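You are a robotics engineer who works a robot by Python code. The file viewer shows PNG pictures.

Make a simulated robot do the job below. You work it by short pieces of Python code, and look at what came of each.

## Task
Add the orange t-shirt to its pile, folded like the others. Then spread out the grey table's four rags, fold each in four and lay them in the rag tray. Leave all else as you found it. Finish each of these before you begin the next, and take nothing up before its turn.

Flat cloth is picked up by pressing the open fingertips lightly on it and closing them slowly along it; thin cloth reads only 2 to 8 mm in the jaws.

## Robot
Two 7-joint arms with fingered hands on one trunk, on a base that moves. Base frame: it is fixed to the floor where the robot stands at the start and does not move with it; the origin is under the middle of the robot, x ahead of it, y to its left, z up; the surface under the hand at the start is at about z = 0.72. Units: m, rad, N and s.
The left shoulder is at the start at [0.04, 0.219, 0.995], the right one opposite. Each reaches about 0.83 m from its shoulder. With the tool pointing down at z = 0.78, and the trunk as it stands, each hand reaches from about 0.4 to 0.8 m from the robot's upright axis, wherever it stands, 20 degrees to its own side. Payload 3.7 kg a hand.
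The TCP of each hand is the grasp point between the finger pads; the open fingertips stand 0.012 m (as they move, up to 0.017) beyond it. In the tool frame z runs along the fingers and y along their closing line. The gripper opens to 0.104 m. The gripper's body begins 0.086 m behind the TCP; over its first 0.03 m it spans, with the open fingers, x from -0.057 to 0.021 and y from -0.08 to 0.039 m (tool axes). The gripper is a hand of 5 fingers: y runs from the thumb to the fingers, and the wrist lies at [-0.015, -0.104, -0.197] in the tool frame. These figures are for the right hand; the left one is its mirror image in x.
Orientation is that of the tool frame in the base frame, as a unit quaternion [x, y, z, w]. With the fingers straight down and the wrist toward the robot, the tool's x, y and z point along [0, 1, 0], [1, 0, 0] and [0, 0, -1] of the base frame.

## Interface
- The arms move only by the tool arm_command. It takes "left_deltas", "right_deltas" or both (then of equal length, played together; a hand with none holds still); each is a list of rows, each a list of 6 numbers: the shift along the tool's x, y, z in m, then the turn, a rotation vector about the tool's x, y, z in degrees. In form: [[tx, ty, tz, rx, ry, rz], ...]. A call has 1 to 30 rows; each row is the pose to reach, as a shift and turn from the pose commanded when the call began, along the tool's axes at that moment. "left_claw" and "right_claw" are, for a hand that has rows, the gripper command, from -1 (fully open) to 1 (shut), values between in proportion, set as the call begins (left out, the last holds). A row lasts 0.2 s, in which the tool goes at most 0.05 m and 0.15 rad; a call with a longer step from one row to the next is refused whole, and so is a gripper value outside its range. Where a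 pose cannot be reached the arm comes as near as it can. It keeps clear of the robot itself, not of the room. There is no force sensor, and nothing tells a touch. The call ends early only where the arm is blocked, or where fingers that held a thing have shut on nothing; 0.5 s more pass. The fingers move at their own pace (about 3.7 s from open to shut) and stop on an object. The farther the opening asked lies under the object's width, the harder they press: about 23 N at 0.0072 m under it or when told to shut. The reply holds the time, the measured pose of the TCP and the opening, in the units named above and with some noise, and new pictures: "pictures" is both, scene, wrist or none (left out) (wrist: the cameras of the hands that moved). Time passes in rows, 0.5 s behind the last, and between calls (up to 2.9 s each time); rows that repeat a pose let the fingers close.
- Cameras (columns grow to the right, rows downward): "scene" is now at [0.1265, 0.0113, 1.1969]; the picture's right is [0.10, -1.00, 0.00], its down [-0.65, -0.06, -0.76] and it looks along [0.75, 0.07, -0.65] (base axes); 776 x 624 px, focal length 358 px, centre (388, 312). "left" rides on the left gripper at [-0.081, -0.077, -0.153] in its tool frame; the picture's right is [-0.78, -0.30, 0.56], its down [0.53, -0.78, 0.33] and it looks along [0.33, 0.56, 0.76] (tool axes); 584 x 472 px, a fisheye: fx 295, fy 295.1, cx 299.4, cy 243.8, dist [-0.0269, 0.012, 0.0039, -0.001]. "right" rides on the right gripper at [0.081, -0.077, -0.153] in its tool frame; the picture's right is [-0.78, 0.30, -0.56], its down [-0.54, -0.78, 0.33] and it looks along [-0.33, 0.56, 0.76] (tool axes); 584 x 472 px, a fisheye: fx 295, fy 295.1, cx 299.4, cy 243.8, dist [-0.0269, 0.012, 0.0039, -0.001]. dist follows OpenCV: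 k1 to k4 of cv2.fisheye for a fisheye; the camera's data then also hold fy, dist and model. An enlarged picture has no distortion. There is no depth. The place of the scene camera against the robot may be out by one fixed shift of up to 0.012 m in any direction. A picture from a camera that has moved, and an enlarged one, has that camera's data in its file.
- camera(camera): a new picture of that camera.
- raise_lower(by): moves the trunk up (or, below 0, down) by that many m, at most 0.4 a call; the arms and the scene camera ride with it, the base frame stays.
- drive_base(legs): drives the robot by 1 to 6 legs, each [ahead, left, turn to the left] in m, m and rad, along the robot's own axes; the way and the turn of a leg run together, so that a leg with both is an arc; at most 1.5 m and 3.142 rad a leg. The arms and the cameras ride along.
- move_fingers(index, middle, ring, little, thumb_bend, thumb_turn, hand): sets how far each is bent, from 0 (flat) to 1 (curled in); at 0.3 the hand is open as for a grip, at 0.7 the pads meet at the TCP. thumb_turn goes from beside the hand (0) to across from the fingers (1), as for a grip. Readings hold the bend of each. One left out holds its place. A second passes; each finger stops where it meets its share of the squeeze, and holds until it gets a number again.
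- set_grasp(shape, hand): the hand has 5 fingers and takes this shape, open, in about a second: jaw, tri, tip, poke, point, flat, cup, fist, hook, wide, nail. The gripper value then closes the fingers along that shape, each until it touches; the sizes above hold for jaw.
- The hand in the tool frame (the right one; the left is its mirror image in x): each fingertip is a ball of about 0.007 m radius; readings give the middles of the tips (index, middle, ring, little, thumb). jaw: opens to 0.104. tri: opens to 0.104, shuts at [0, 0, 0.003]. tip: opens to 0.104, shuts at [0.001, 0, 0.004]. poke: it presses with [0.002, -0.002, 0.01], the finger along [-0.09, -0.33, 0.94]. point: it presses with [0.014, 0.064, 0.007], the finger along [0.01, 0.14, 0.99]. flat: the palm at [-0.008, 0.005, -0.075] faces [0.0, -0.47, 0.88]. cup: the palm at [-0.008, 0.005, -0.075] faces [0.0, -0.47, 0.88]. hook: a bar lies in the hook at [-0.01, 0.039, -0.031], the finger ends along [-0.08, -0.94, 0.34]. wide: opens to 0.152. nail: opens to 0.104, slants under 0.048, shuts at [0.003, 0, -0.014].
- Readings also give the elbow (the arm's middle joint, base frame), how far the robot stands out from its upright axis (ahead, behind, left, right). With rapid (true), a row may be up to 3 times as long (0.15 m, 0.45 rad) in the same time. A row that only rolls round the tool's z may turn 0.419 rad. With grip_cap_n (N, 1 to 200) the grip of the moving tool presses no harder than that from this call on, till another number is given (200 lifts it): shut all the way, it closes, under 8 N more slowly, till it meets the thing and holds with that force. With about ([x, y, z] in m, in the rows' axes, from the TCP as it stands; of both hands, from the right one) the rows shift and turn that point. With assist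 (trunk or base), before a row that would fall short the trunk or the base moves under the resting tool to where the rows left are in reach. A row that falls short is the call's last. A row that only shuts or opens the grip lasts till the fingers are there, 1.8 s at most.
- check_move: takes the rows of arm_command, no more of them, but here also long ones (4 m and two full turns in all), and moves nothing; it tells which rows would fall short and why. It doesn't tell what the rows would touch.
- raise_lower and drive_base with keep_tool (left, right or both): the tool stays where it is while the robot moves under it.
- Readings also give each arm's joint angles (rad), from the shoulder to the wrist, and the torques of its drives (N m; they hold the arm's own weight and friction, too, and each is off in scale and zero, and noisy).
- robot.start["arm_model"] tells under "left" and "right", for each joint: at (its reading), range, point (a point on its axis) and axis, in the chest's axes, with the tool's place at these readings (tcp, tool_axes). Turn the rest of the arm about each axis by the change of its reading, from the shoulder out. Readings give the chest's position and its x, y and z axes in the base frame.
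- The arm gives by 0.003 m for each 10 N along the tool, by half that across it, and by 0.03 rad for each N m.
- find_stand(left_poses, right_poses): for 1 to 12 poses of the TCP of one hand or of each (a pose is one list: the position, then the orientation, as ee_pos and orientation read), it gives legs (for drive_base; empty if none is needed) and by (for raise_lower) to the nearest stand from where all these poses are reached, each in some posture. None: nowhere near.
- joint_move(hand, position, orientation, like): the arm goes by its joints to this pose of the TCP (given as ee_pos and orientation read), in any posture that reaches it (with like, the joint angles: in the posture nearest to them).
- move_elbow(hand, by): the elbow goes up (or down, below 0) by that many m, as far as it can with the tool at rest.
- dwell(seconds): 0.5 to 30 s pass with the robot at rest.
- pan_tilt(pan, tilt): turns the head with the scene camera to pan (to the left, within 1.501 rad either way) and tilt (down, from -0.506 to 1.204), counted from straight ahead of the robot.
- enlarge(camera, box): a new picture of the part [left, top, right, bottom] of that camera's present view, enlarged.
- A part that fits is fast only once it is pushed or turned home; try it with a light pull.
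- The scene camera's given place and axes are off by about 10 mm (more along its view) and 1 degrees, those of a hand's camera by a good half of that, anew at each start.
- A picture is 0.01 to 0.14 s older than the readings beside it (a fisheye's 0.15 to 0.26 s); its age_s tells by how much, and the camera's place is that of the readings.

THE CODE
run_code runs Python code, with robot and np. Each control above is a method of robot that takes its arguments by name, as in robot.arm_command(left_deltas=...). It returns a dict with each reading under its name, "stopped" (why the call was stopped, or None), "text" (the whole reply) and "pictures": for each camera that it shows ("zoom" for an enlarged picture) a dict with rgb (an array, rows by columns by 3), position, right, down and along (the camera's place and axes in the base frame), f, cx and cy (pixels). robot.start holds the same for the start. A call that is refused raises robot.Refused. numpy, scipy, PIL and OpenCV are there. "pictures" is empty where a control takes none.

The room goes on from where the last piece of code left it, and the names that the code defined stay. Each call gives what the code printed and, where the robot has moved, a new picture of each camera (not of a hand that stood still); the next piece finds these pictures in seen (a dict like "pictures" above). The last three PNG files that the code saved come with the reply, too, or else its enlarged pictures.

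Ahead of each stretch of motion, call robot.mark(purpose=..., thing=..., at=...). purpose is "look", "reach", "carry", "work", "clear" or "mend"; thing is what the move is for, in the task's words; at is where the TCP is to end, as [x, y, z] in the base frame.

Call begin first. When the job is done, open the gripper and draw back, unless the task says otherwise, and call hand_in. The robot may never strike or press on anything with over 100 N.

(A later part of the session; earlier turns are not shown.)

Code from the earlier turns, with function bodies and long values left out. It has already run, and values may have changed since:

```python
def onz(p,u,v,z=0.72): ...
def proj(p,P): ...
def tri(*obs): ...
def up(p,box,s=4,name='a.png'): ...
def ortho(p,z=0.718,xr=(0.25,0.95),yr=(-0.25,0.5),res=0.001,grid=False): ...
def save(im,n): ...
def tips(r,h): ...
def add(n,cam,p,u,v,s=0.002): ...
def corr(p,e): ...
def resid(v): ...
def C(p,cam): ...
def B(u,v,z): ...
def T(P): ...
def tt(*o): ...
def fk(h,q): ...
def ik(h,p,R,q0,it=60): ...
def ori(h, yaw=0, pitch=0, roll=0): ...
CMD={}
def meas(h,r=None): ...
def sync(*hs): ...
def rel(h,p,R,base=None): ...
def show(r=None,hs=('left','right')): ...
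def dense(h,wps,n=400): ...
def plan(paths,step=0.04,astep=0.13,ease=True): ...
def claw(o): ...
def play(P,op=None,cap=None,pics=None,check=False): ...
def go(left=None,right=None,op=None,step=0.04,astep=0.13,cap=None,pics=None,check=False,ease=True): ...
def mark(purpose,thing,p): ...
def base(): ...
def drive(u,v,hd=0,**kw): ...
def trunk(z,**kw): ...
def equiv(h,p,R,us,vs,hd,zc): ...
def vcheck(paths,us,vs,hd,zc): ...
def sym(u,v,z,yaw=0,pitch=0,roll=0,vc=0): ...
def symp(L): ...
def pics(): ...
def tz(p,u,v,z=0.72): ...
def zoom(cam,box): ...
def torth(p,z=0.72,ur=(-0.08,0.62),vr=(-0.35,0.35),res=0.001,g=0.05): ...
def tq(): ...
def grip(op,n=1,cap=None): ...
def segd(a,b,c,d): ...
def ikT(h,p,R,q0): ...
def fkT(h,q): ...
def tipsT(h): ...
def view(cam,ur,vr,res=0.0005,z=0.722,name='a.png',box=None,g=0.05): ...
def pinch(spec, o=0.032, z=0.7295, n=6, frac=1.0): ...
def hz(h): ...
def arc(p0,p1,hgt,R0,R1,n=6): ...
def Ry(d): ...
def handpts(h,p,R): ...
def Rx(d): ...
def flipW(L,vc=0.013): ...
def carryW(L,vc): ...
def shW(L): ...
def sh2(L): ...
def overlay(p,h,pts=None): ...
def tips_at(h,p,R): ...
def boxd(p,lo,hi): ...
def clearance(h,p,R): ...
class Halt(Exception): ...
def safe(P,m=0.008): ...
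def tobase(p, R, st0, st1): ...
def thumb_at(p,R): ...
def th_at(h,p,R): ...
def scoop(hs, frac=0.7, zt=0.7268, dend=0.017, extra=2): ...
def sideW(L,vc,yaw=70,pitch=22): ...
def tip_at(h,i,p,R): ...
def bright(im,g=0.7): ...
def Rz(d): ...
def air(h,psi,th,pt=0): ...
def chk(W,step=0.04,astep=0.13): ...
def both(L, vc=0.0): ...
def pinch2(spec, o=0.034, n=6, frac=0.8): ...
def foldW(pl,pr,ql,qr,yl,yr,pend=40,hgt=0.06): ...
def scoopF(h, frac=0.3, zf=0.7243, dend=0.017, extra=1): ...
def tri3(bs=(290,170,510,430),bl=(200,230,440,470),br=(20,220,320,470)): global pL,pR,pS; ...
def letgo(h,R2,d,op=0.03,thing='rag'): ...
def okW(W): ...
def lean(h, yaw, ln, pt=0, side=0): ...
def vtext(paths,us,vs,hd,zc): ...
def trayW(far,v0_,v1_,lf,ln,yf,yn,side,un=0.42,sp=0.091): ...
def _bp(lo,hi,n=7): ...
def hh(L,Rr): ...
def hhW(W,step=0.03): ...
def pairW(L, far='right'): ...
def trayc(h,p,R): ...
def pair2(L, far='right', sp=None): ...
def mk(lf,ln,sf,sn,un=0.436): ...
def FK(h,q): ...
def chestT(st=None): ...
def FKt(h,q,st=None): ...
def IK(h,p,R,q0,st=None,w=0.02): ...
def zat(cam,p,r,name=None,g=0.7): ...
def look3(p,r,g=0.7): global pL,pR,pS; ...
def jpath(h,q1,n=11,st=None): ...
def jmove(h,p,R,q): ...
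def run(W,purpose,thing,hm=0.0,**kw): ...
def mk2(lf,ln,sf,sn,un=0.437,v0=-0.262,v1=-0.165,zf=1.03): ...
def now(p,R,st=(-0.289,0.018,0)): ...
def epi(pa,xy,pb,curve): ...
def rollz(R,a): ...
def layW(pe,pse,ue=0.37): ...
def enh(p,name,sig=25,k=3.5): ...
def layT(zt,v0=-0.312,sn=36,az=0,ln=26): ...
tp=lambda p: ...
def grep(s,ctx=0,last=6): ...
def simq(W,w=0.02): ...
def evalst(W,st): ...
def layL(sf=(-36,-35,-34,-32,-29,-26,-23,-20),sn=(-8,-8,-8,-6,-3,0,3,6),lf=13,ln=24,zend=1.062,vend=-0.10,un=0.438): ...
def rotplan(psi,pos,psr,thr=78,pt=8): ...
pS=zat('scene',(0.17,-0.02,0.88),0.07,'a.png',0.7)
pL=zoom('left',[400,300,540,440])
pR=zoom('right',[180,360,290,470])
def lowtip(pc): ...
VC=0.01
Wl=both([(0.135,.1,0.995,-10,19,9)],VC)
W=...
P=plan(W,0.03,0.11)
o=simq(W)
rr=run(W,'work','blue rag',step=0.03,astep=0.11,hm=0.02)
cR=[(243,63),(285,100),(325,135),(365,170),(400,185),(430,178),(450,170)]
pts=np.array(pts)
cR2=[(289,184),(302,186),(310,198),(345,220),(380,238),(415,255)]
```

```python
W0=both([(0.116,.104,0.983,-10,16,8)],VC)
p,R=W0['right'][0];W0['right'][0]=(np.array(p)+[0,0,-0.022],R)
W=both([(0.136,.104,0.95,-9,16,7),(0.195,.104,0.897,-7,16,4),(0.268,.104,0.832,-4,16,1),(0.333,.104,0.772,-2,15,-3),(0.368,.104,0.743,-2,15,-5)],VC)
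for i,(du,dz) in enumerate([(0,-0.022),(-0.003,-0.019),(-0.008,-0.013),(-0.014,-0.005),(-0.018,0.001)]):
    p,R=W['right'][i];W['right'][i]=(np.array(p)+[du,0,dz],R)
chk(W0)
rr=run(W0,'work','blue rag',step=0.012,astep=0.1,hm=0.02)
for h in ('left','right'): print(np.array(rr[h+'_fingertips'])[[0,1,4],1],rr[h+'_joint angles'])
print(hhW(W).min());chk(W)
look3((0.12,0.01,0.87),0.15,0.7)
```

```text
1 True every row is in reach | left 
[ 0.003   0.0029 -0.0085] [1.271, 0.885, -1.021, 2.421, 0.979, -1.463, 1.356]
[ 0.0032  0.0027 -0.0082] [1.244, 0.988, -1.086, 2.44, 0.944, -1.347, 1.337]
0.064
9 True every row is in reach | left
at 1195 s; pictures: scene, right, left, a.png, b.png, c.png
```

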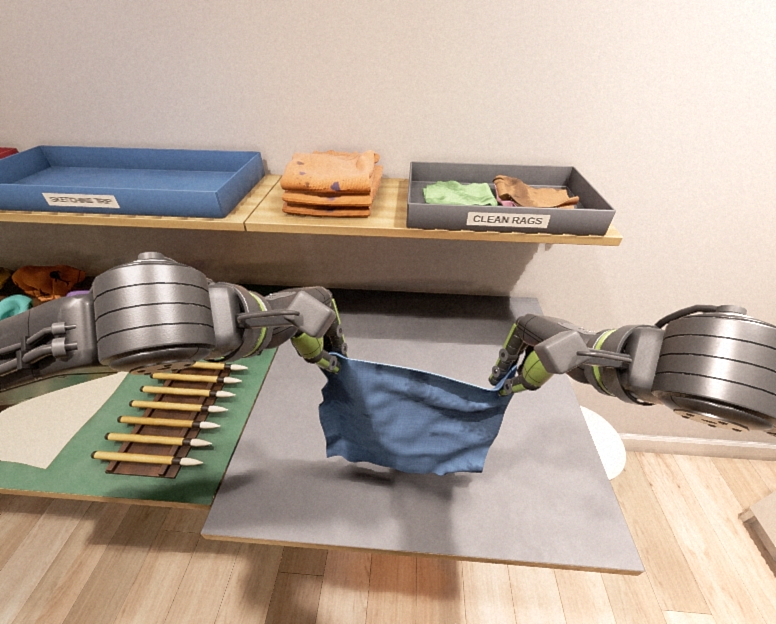

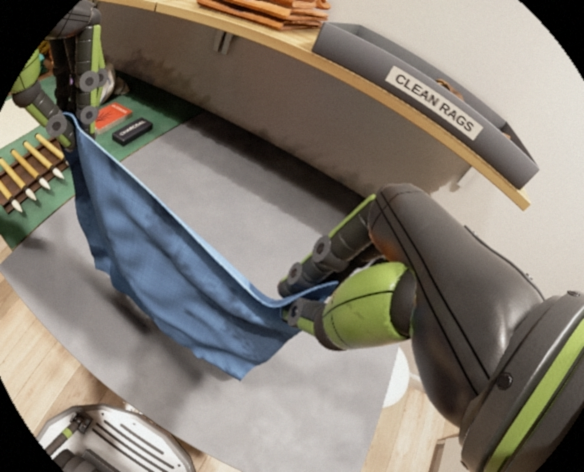

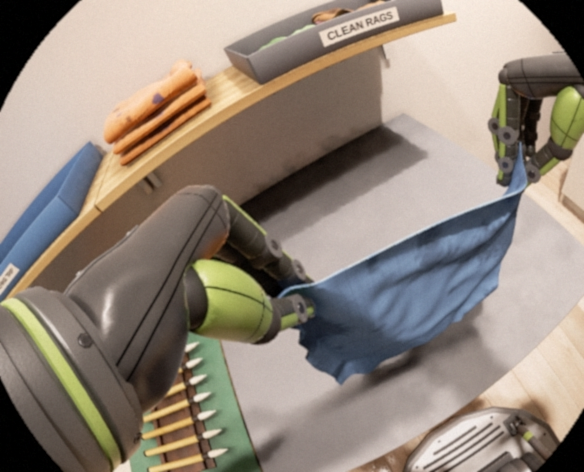

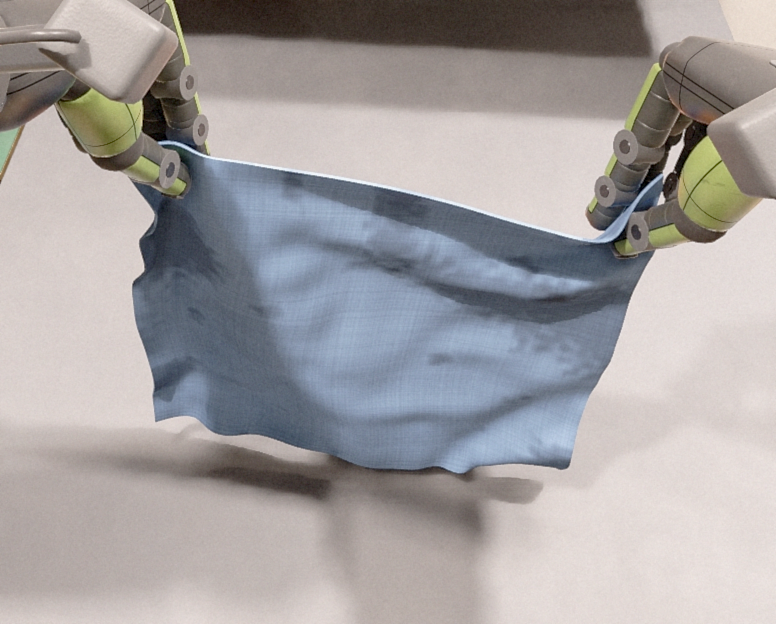

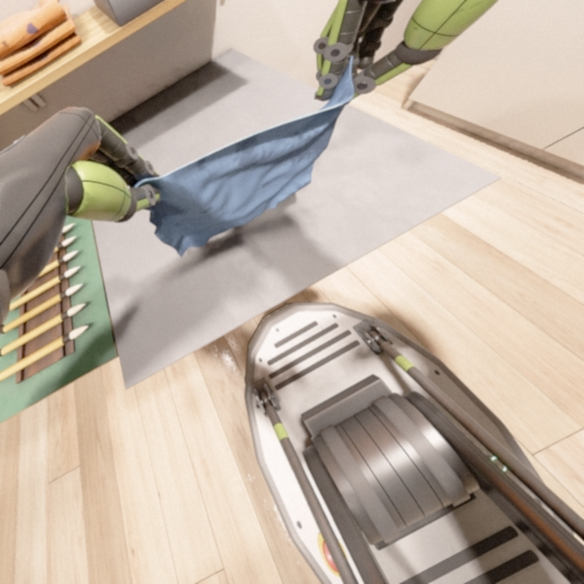

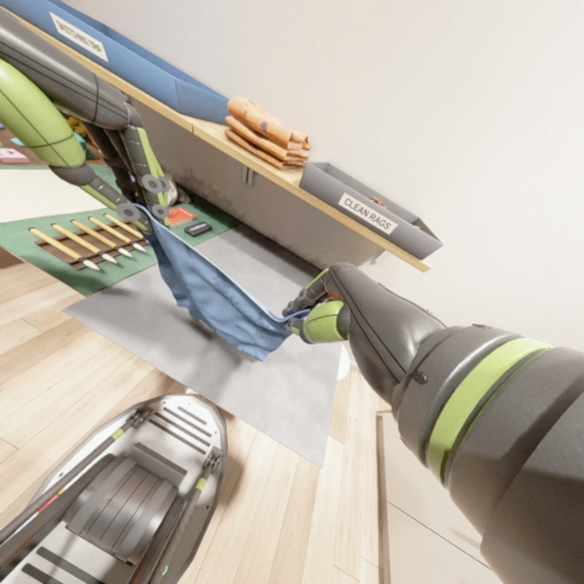

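```python
print('BL',tt((pS,155,421),(pL,181,255),(pR,179,306)),'BR',tt((pS,569,467),(pL,310,181),(pR,263,361)))
print('hem L',tt((pS,210,157),(pR,160,222)),'tail R',tt((pS,662,175),(pL,353,57)))
print(CMD['left'][0],CMD['right'][0])
```

```text
BL (array([0.1158, 0.1491, 0.7402]), array([0.0021, 0.0025, 0.0012])) BR (array([ 0.1049, -0.1033,  0.7549]), array([0.0036, 0.0054, 0.0019]))
hem L (array([0.1171, 0.0977, 0.9893]), array([0.0005, 0.0005])) tail R (array([ 0.1246, -0.1053,  0.9848]), array([0.0007, 0.0007]))
[0.116 0.114 0.983] [ 0.116 -0.094  0.961]
at 1195 s; pictures: none, as the robot has not moved
```

```python
look3((0.11,-0.1,0.765),0.05,0.6)
```

```text
at 1196 s; pictures: a.png, b.png, c.png
```

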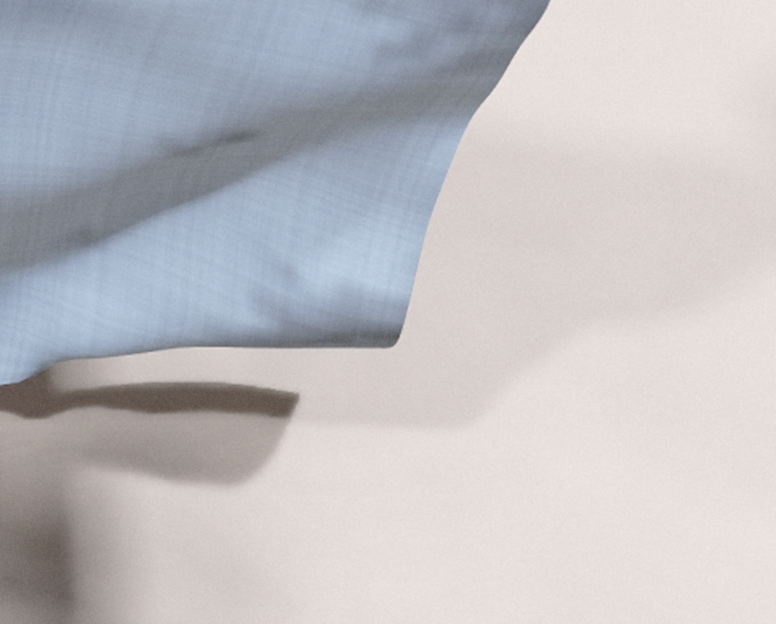

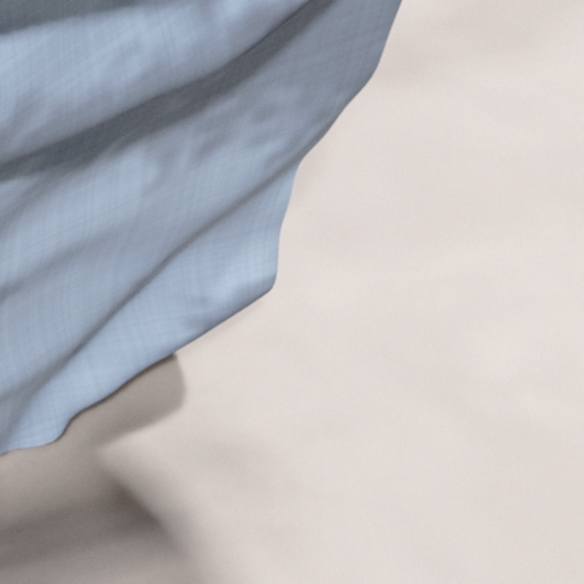

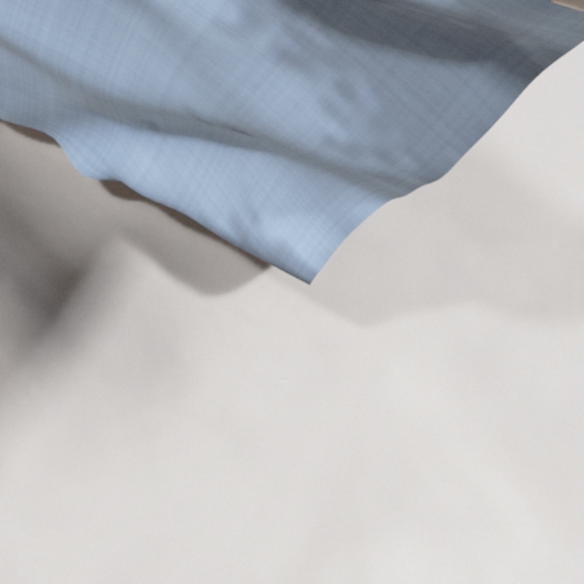

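```python
def offR(W,offs):
    for i,(du,dz) in enumerate(offs):
        p,R=W['right'][i];W['right'][i]=(np.array(p)+[du,0,dz],R)
    return W
W0=offR(both([(0.22,.104,0.998,-9,17,16),(0.337,.104,0.99,-8,18,24)],VC),[(0,-0.015),(0,-0.012)])
print(hhW(W0).min());chk(W0)
rr=run(W0,'work','blue rag',step=0.022,astep=0.1,hm=0.02)
for h in ('left','right'): print(np.array(rr[h+'_fingertips'])[[0,1,4],1],rr[h+'_joint angles'])
W=offR(both([(0.305,.104,0.964,-8,17,24),(0.252,.104,0.925,-8,16,25),(0.183,.104,0.868,-9,14,26),(0.113,.104,0.804,-10,11,27),(0.058,.104,0.748,-12,9,29)],VC),
       [(0.001,-0.012),(0.003,-0.011),(0.006,-0.008),(0.009,-0.004),(0.012,0.001)])
print(hhW(W).min());chk(W)
```

```text
0.086
6 True every row is in reach | left 
[ 0.003   0.0014 -0.0085] [1.25, 0.663, -1.086, 1.758, 0.651, -1.044, 1.131]
[ 0.0032  0.0027 -0.0082] [1.253, 0.719, -1.131, 1.766, 0.658, -0.981, 1.147]
0.064
10 True every row is in reach | left
at 1198 s; pictures: scene, right, left
```

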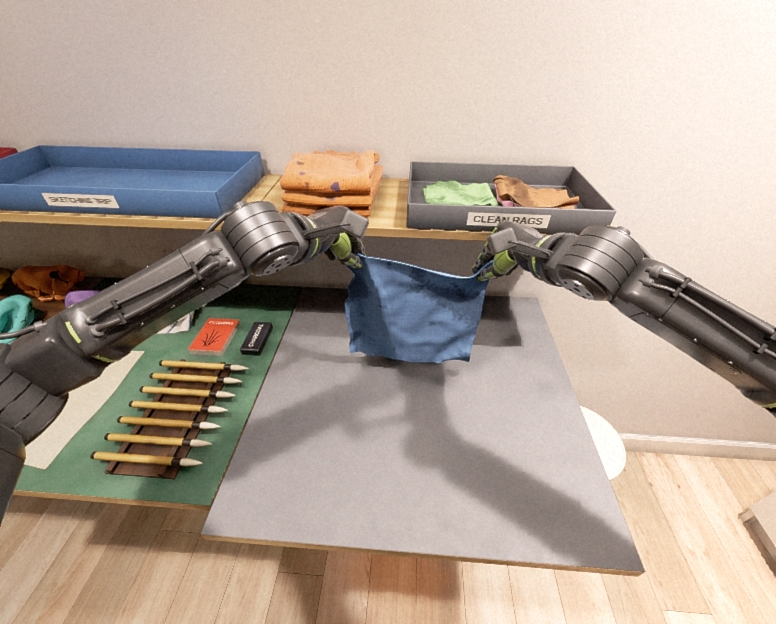

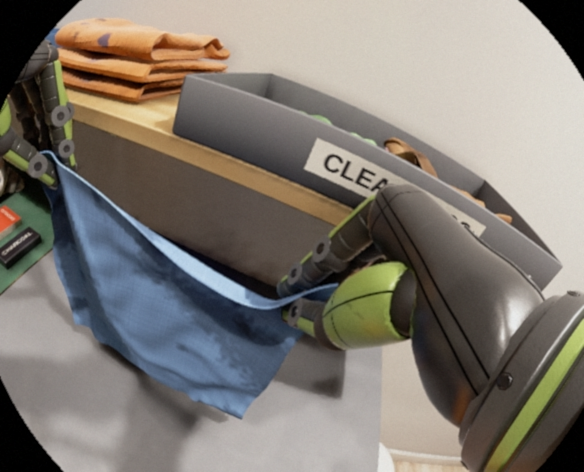

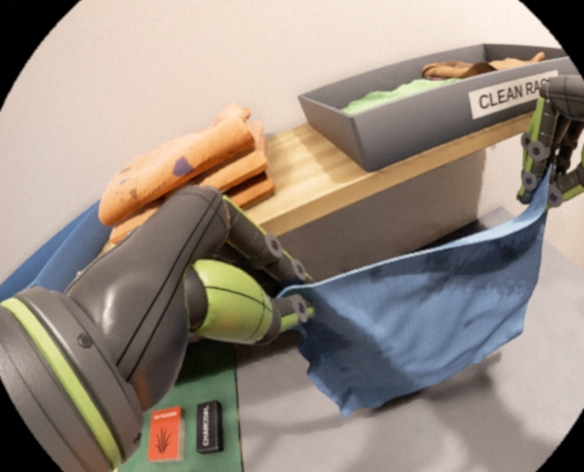

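```python
look3((0.335,0.01,0.86),0.15,0.7)
```

```text
at 1202 s; pictures: a.png, b.png, c.png
```

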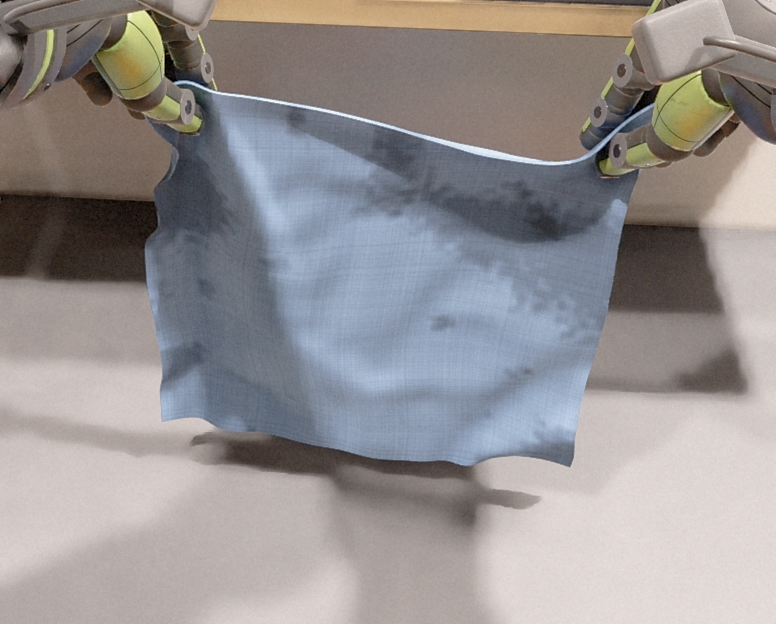

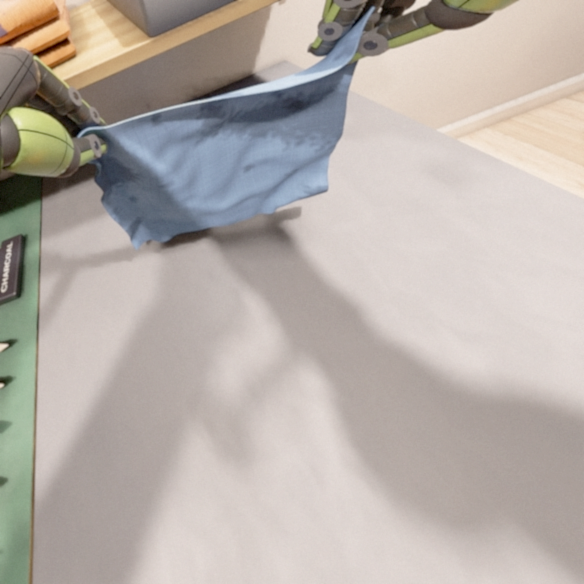

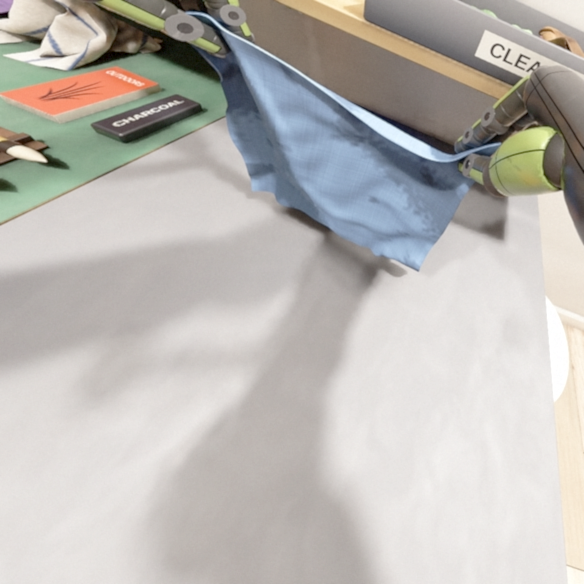

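```python
rr=run(W,'work','blue rag',step=0.026,hm=0.02)
for h in ('left','right'): print(np.array(rr[h+'_fingertips'])[[0,1,4],1],rr[h+'_joint angles'])
look3((0.17,0.01,0.725),0.17,0.8)
```

```text
[ 0.003   0.001  -0.0085] [0.396, 0.899, -1.445, 2.332, -0.661, -1.152, 1.653]
[ 0.0032  0.0027 -0.0082] [0.414, 0.949, -1.421, 2.327, -0.628, -1.107, 1.676]
at 1209 s; pictures: scene, right, left, a.png, b.png, c.png
```

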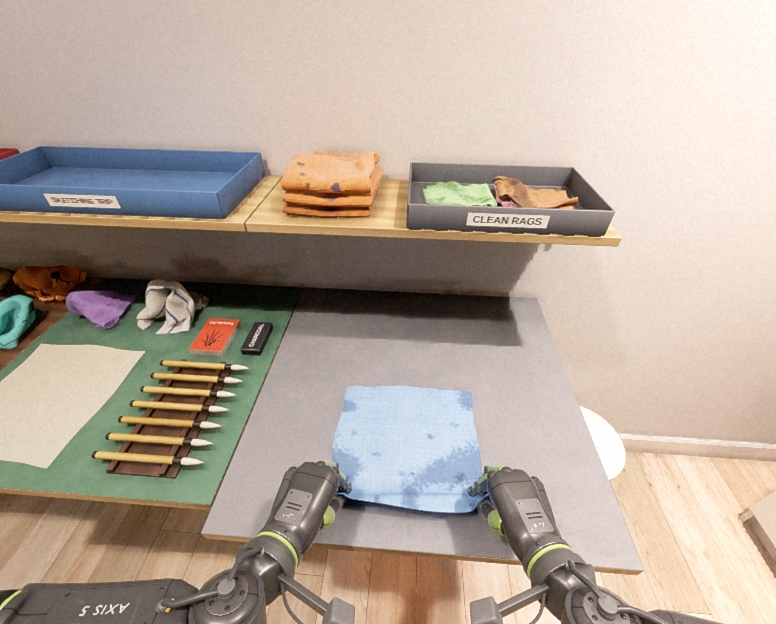

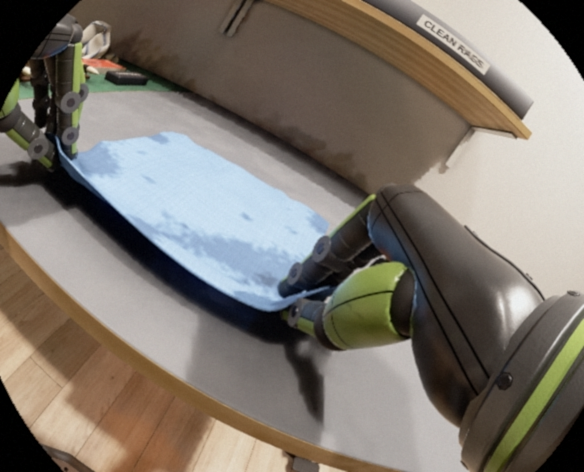

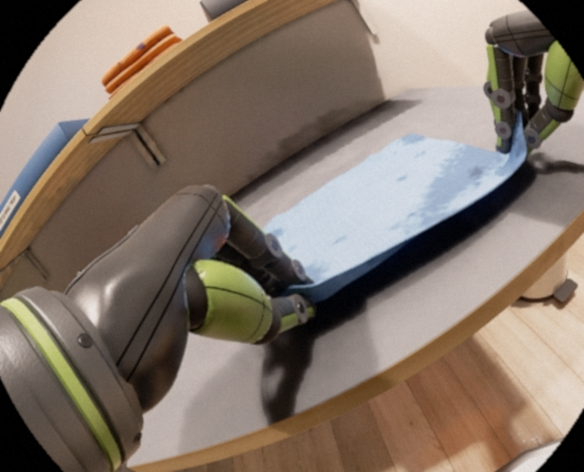

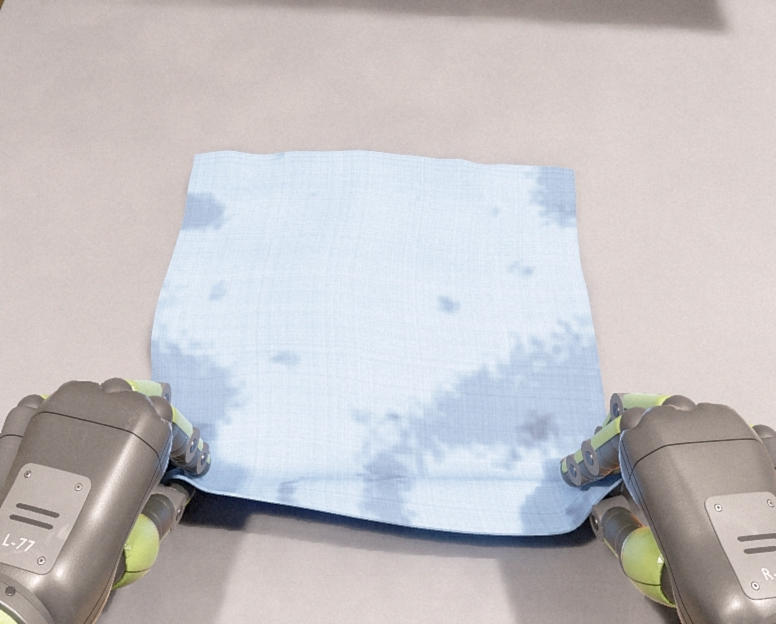

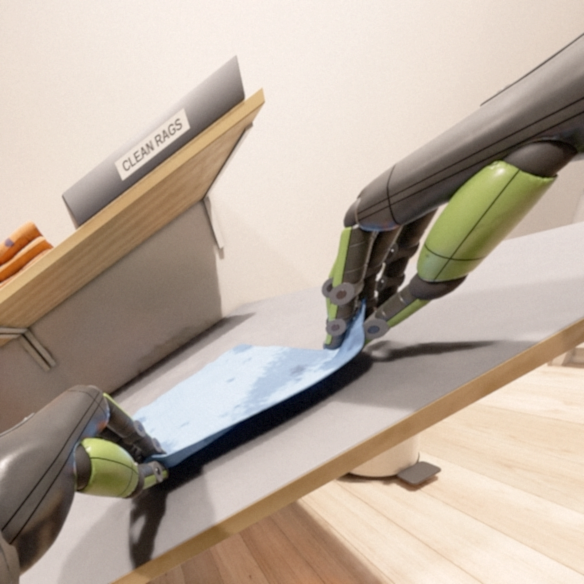

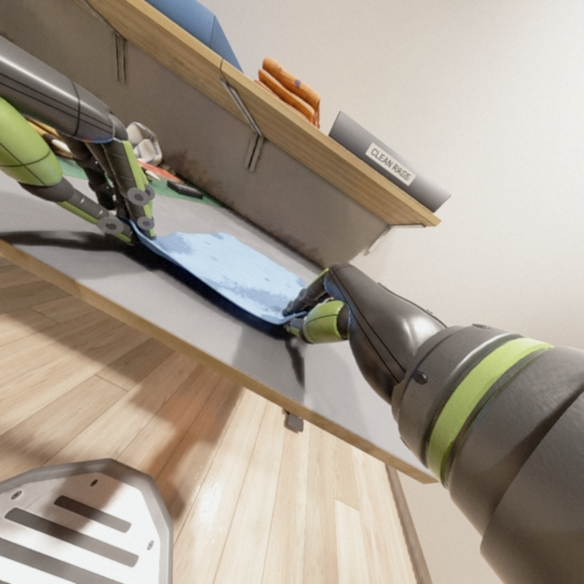

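```python
W=offR(both([(0.055,.104,0.747,-12,9,27),(0.04,.107,0.745,-12,8,17),(0.022,.116,0.747,-9,5,5)],VC),[(0.012,0.001),(0.008,0.001),(-0.002,0.001)])
print(hhW(W).min());chk(W,0.009,0.06)
rr=run(W,'clear','blue rag',op={'left':0.034,'right':0.034},step=0.009,astep=0.06,hm=0.01)
look3((0.15,0.01,0.72),0.18,0.8)
```

```text
0.049
8 True every row is in reach | left
at 1211 s; pictures: scene, right, left, a.png, b.png, c.png
```

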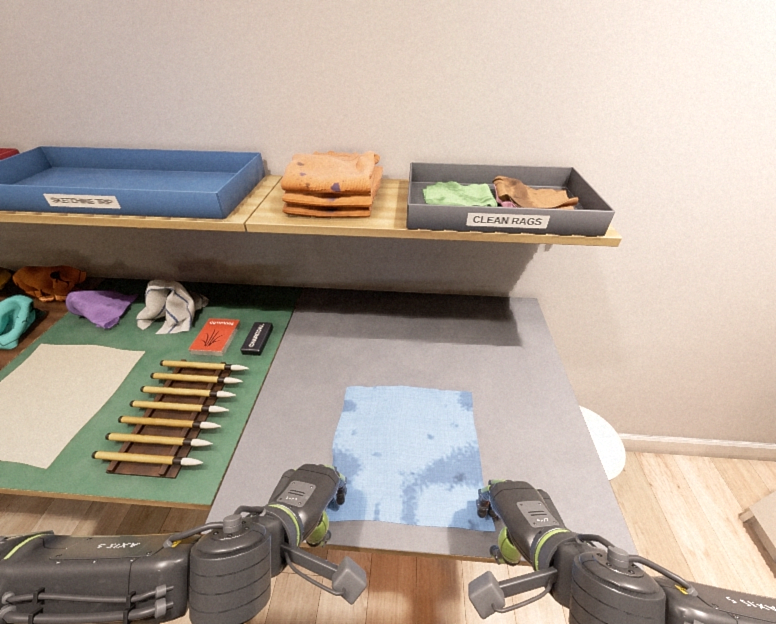

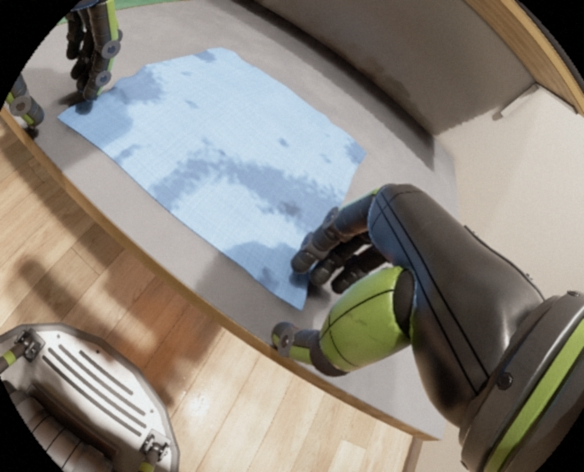

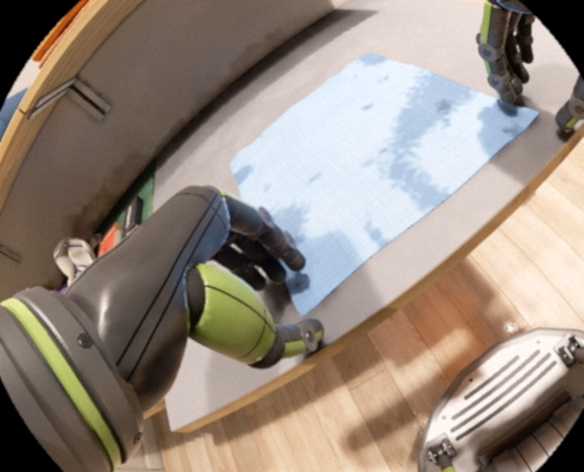

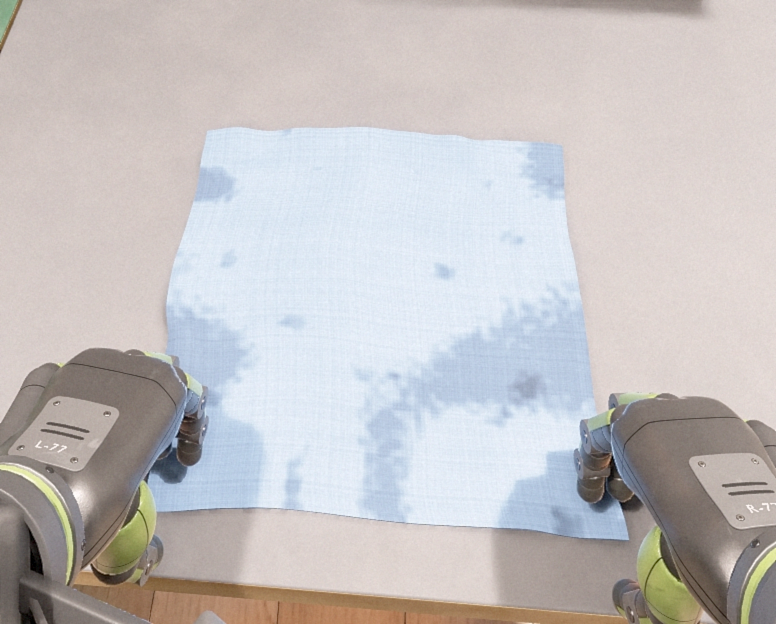

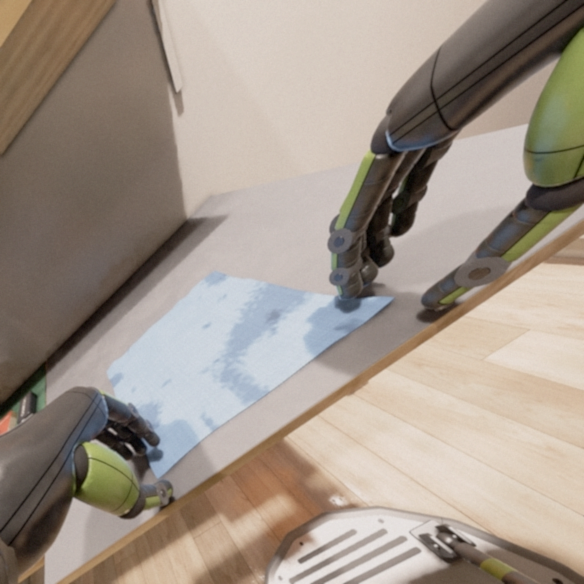

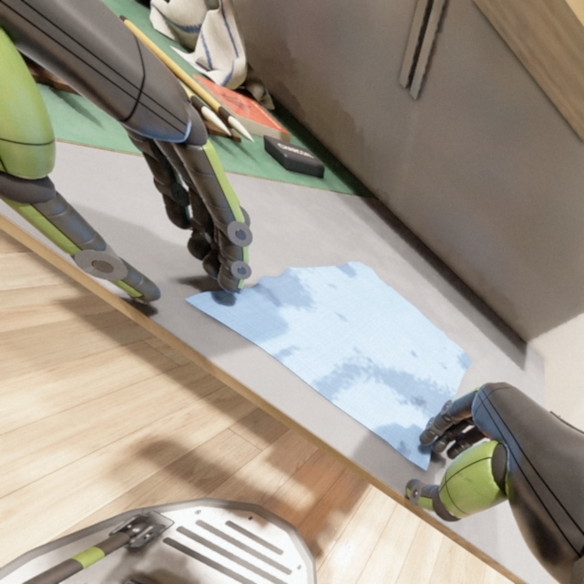

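```python
Q={}
for n,(x,y) in dict(FL=(206,130),FR=(563,145),NR=(628,540),Nl=(165,511),Lm=(168,295),Lm2=(167,325),Lm3=(178,255),Rm=(582,300),Rm2=(588,340),Fm=(385,128),Nm=(390,520),Fl=(240,127),Fr=(520,142),Nr=(560,536),Nl2=(215,508)).items():
    Q[n]=tz(pS,x,y,0.72);print(n,np.round(Q[n],4))
print('NL',tt((pL,159,477),(pR,187,300)),tz(pL,159,477,0.722),'NR',tt((pS,628,540),(pL,393,297),(pR,426,471)))
print('FL',tt((pS,206,130),(pL,107,373)),'FR',tt((pS,563,145),(pL,212,272),(pR,471,359)))
```

```text
FL [0.2806 0.1452 0.72  ]
FR [ 0.2872 -0.1114  0.72  ]
NR [ 0.0332 -0.1185  0.72  ]
Nl [0.0288 0.1265 0.72  ]
Lm [0.1516 0.1484 0.72  ]
Lm2 [0.1321 0.1452 0.72  ]
Lm3 [0.1797 0.1472 0.72  ]
Rm [ 0.168  -0.1107  0.72  ]
Rm2 [ 0.142  -0.1112  0.72  ]
Fm [0.2924 0.0161 0.72  ]
Nm [0.0334 0.0065 0.72  ]
Fl [0.2852 0.1211 0.72  ]
Fr [ 0.2875 -0.0809  0.72  ]
Nr [ 0.0324 -0.083   0.72  ]
Nl2 [0.0323 0.1001 0.72  ]
NL (array([0.0298, 0.1416, 0.7127]), array([0.0012, 0.0012])) [0.0231 0.1379 0.722 ] NR (array([ 0.0319, -0.1192,  0.7207]), array([0.0014, 0.0005, 0.0009]))
FL (array([0.2937, 0.1506, 0.7024]), array([0.002, 0.002])) FR (array([ 0.2961, -0.1107,  0.7107]), array([0.0033, 0.0026, 0.0017]))
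at 1211 s; pictures: none, as the robot has not moved
```

```python
VC=0.0175
RL=ori('left',13,1.2);RR=ori('right',13,1.2)
pl=np.array([0.157,0.1235]);pr=np.array([0.159,-0.088])
W={'left':[((0.045,0.132,0.768),ori('left',11,3)),((0.12,0.126,0.768),RL),((*pl,0.743),RL)],
   'right':[((0.045,-0.103,0.769),ori('right',11,3)),((0.12,-0.092,0.769),RR),((*pr,0.745),RR)]}
print(hhW(W));chk(W)
rr=run(W,'reach','blue rag',step=0.025,op={'left':0.044,'right':0.044},hm=0.004)
look3((0.16,0.018,0.72),0.16,0.8)
```

```text
[0.042 0.029 0.024 0.019 0.014 0.012]
5 True every row is in reach | left
at 1214 s; pictures: scene, right, left, a.png, b.png, c.png
```

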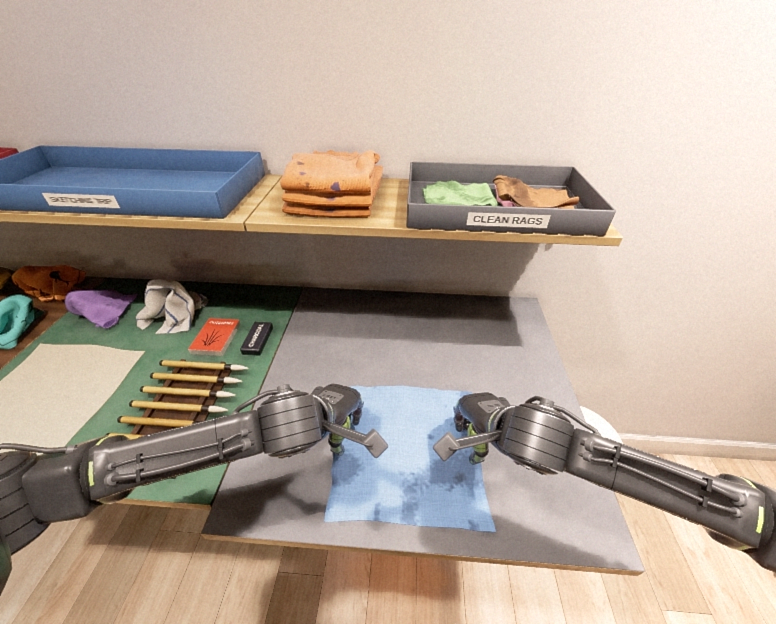

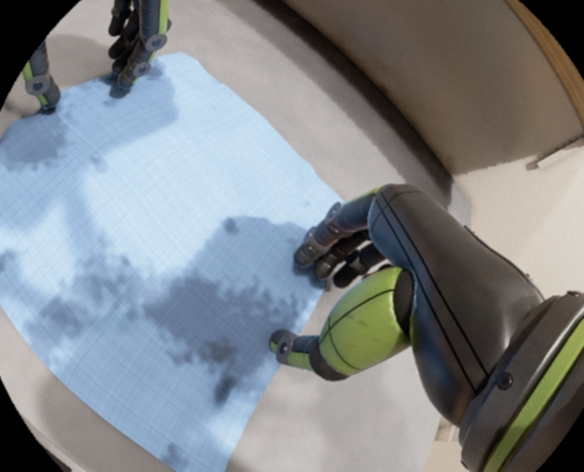

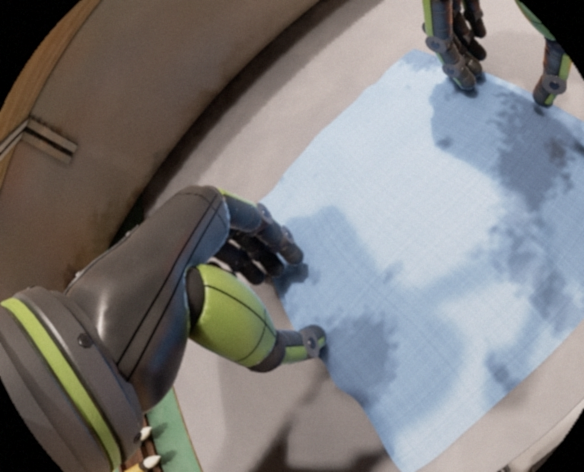

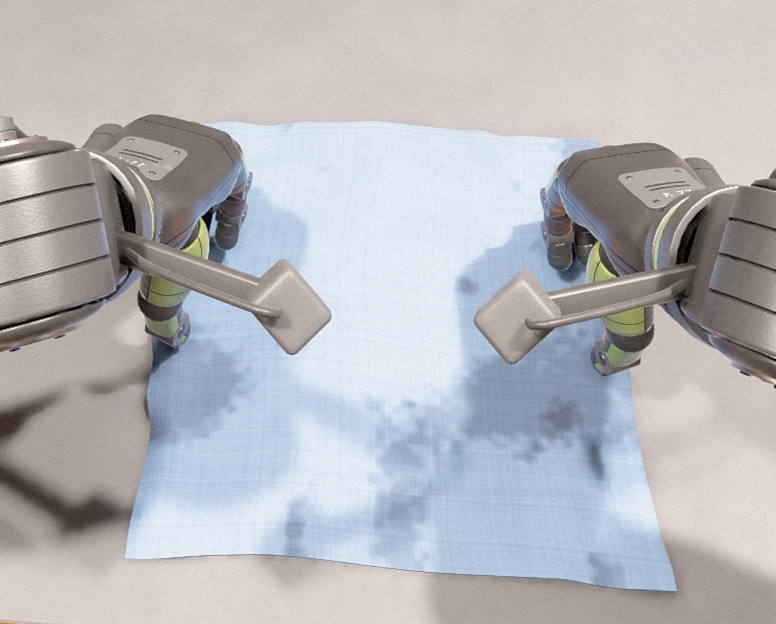

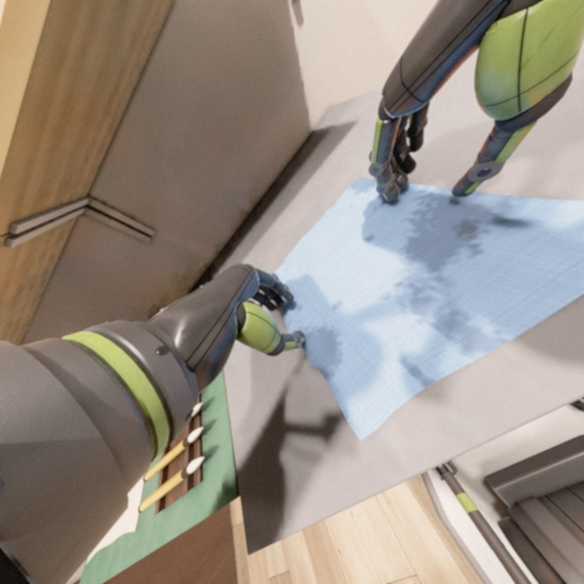

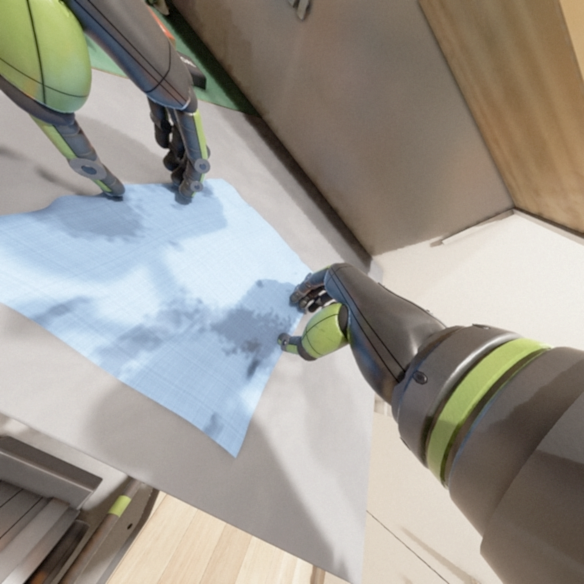

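```python
pl=np.array([0.157,0.1205]);pr=np.array([0.159,-0.0878])
mark('reach','blue rag',(*pr,0.7303))
P=plan({'left':[((*pl,0.735),RL),((*pl,0.7278),RL)],'right':[((*pr,0.7375),RR),((*pr,0.7303),RR)]},0.008,0.1,ease=False)
print(min(hh(a,b) for a,b in zip(P['left'],P['right'])))
rr=play(P)
d={h:np.round((meas(h)[0]-CMD[h][0])*1000,1) for h in P};print(d);print(tipsT('left'));print(tipsT('right'))
```

```text
0.009115088425386011
{'left': array([ 0.4, -0.4,  2.8]), 'right': array([0.3, 0.3, 1.6])}
[[0.1843 0.1073 0.7269]
 [0.1884 0.1244 0.7275]
 [0.1922 0.1405 0.7315]
 [0.1984 0.1531 0.7434]
 [0.1288 0.1273 0.727 ]]
[[ 0.1876 -0.0757  0.7281]
 [ 0.1896 -0.0916  0.729 ]
 [ 0.1952 -0.1078  0.7316]
 [ 0.1986 -0.1213  0.7441]
 [ 0.1302 -0.0954  0.7273]]
at 1214 s; pictures: scene, right, left
```

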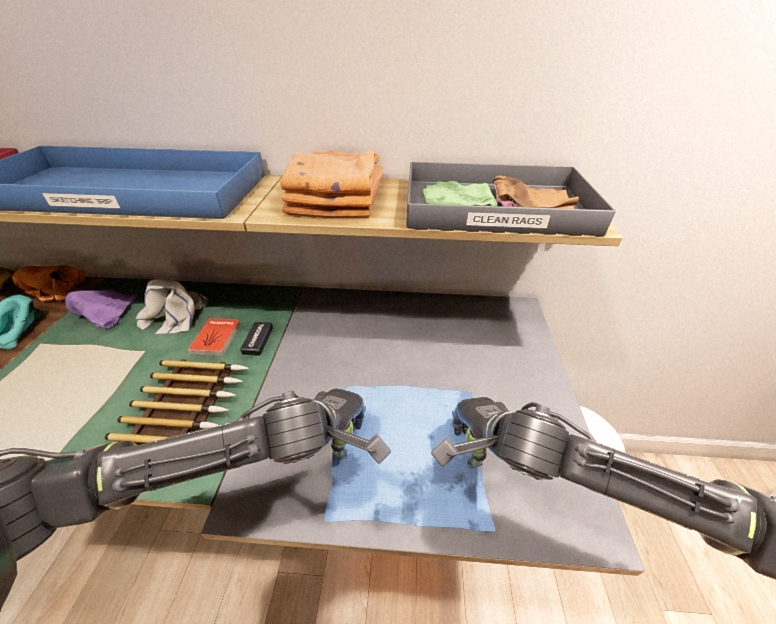

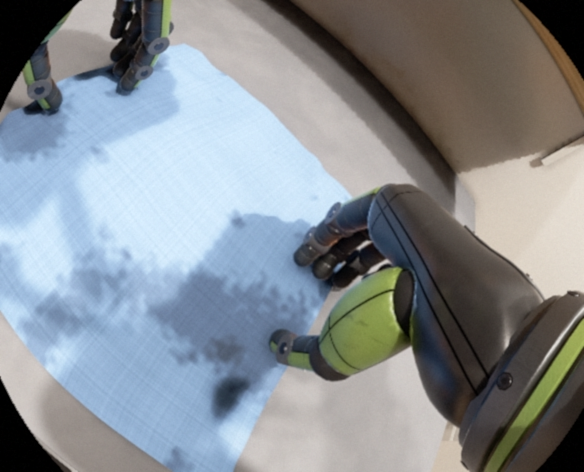

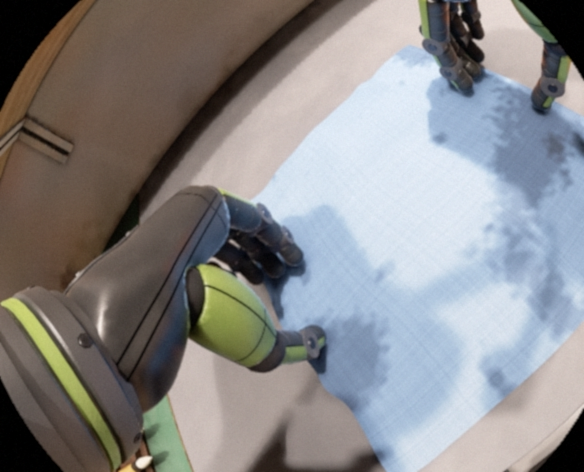

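```python
mark('work','blue rag',CMD['right'][0])
P={'left':[(CMD['left'][0]+[0,0,0.0003],RL)]*8,'right':[(CMD['right'][0]+[0,0,-0.0003],ori('right',13,0.7))]*8}
rr=play(P,{'left':0,'right':0},cap=15)
for h in('left','right'): print(h,np.array(rr[h+'_fingertips'])[[0,1,2,4],1])
look3((0.16,0.018,0.72),0.16,0.8)
```

```text
left [ 0.0018  0.0005 -0.0009 -0.0118]
right [ 0.0014  0.0021  0.     -0.0127]
at 1217 s; pictures: scene, right, left, a.png, b.png, c.png
```

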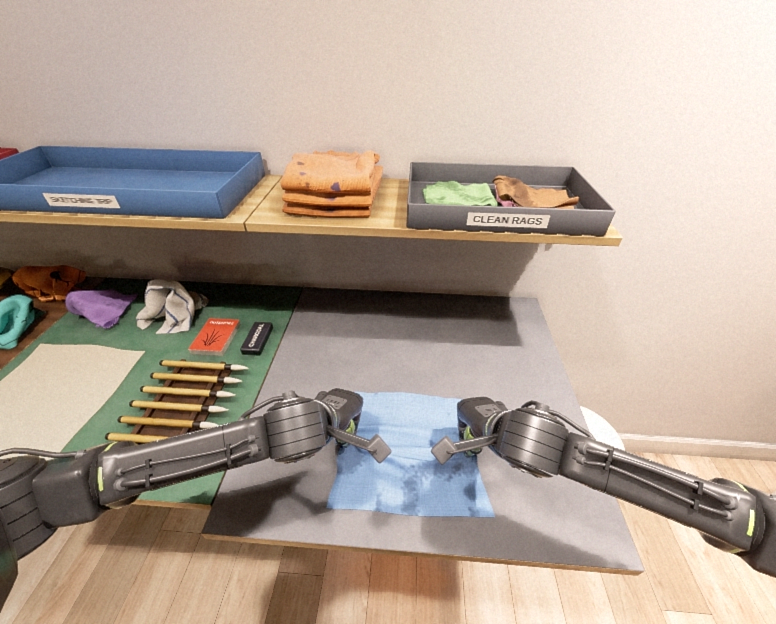

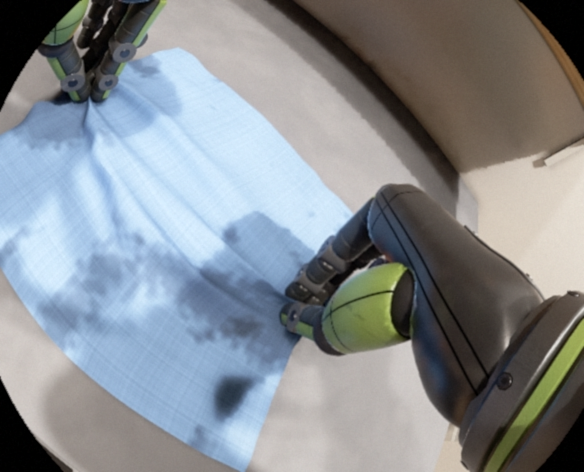

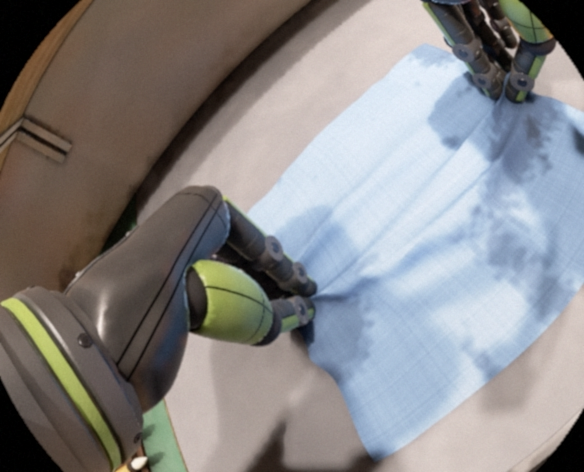

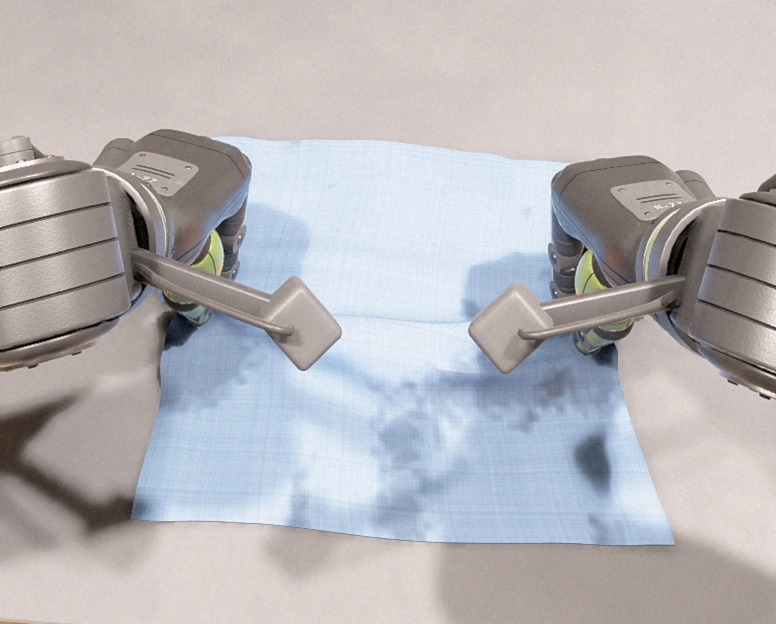

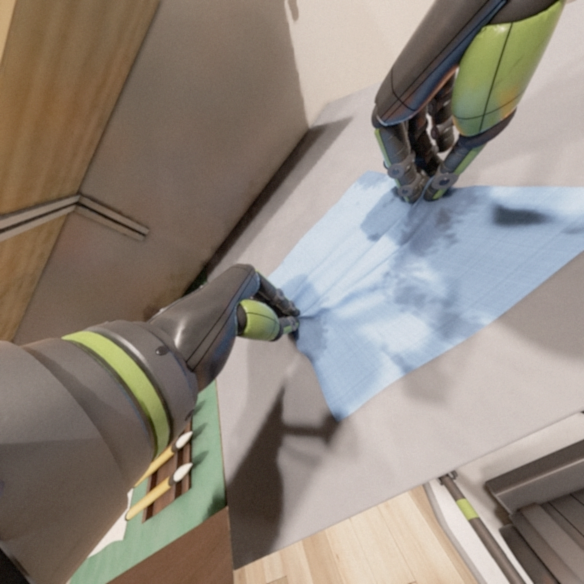

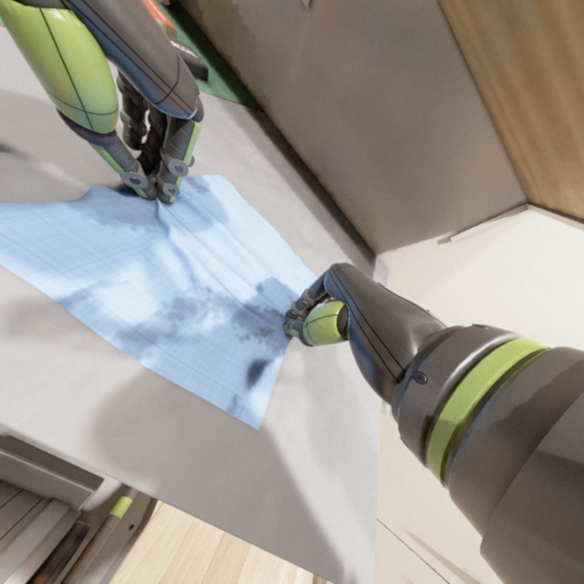

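```python
for n,(x,y) in dict(Fl=(235,137),Fr=(545,161),NL=(131,518),NR=(675,545)).items(): print(n,np.round(tz(pS,x,y,0.721),4))
VC=0.0163
W=both([(0.158,.1043,0.76,-12,2,1.2),(0.161,.1047,0.83,-9,8,2),(0.207,.105,0.882,-6,13,4),(0.278,.105,0.893,-5,15,8),(0.335,.105,0.887,-5,15,10)],VC)
print(hhW(W).min())
rr=run(W,'work','blue rag',step=0.025)
for h in('left','right'): print(h,np.array(rr[h+'_fingertips'])[[0,1,2,4],1])
```

```text
Fl [0.2719 0.119  0.721 ]
Fr [ 0.2687 -0.0747  0.721 ]
NL [0.0448 0.1385 0.721 ]
NR [ 0.0522 -0.1211  0.721 ]
0.012
left [ 0.0031  0.0006 -0.0009 -0.0093]
right [ 0.0028  0.0004  0.     -0.0112]
at 1220 s; pictures: scene, right, left
```

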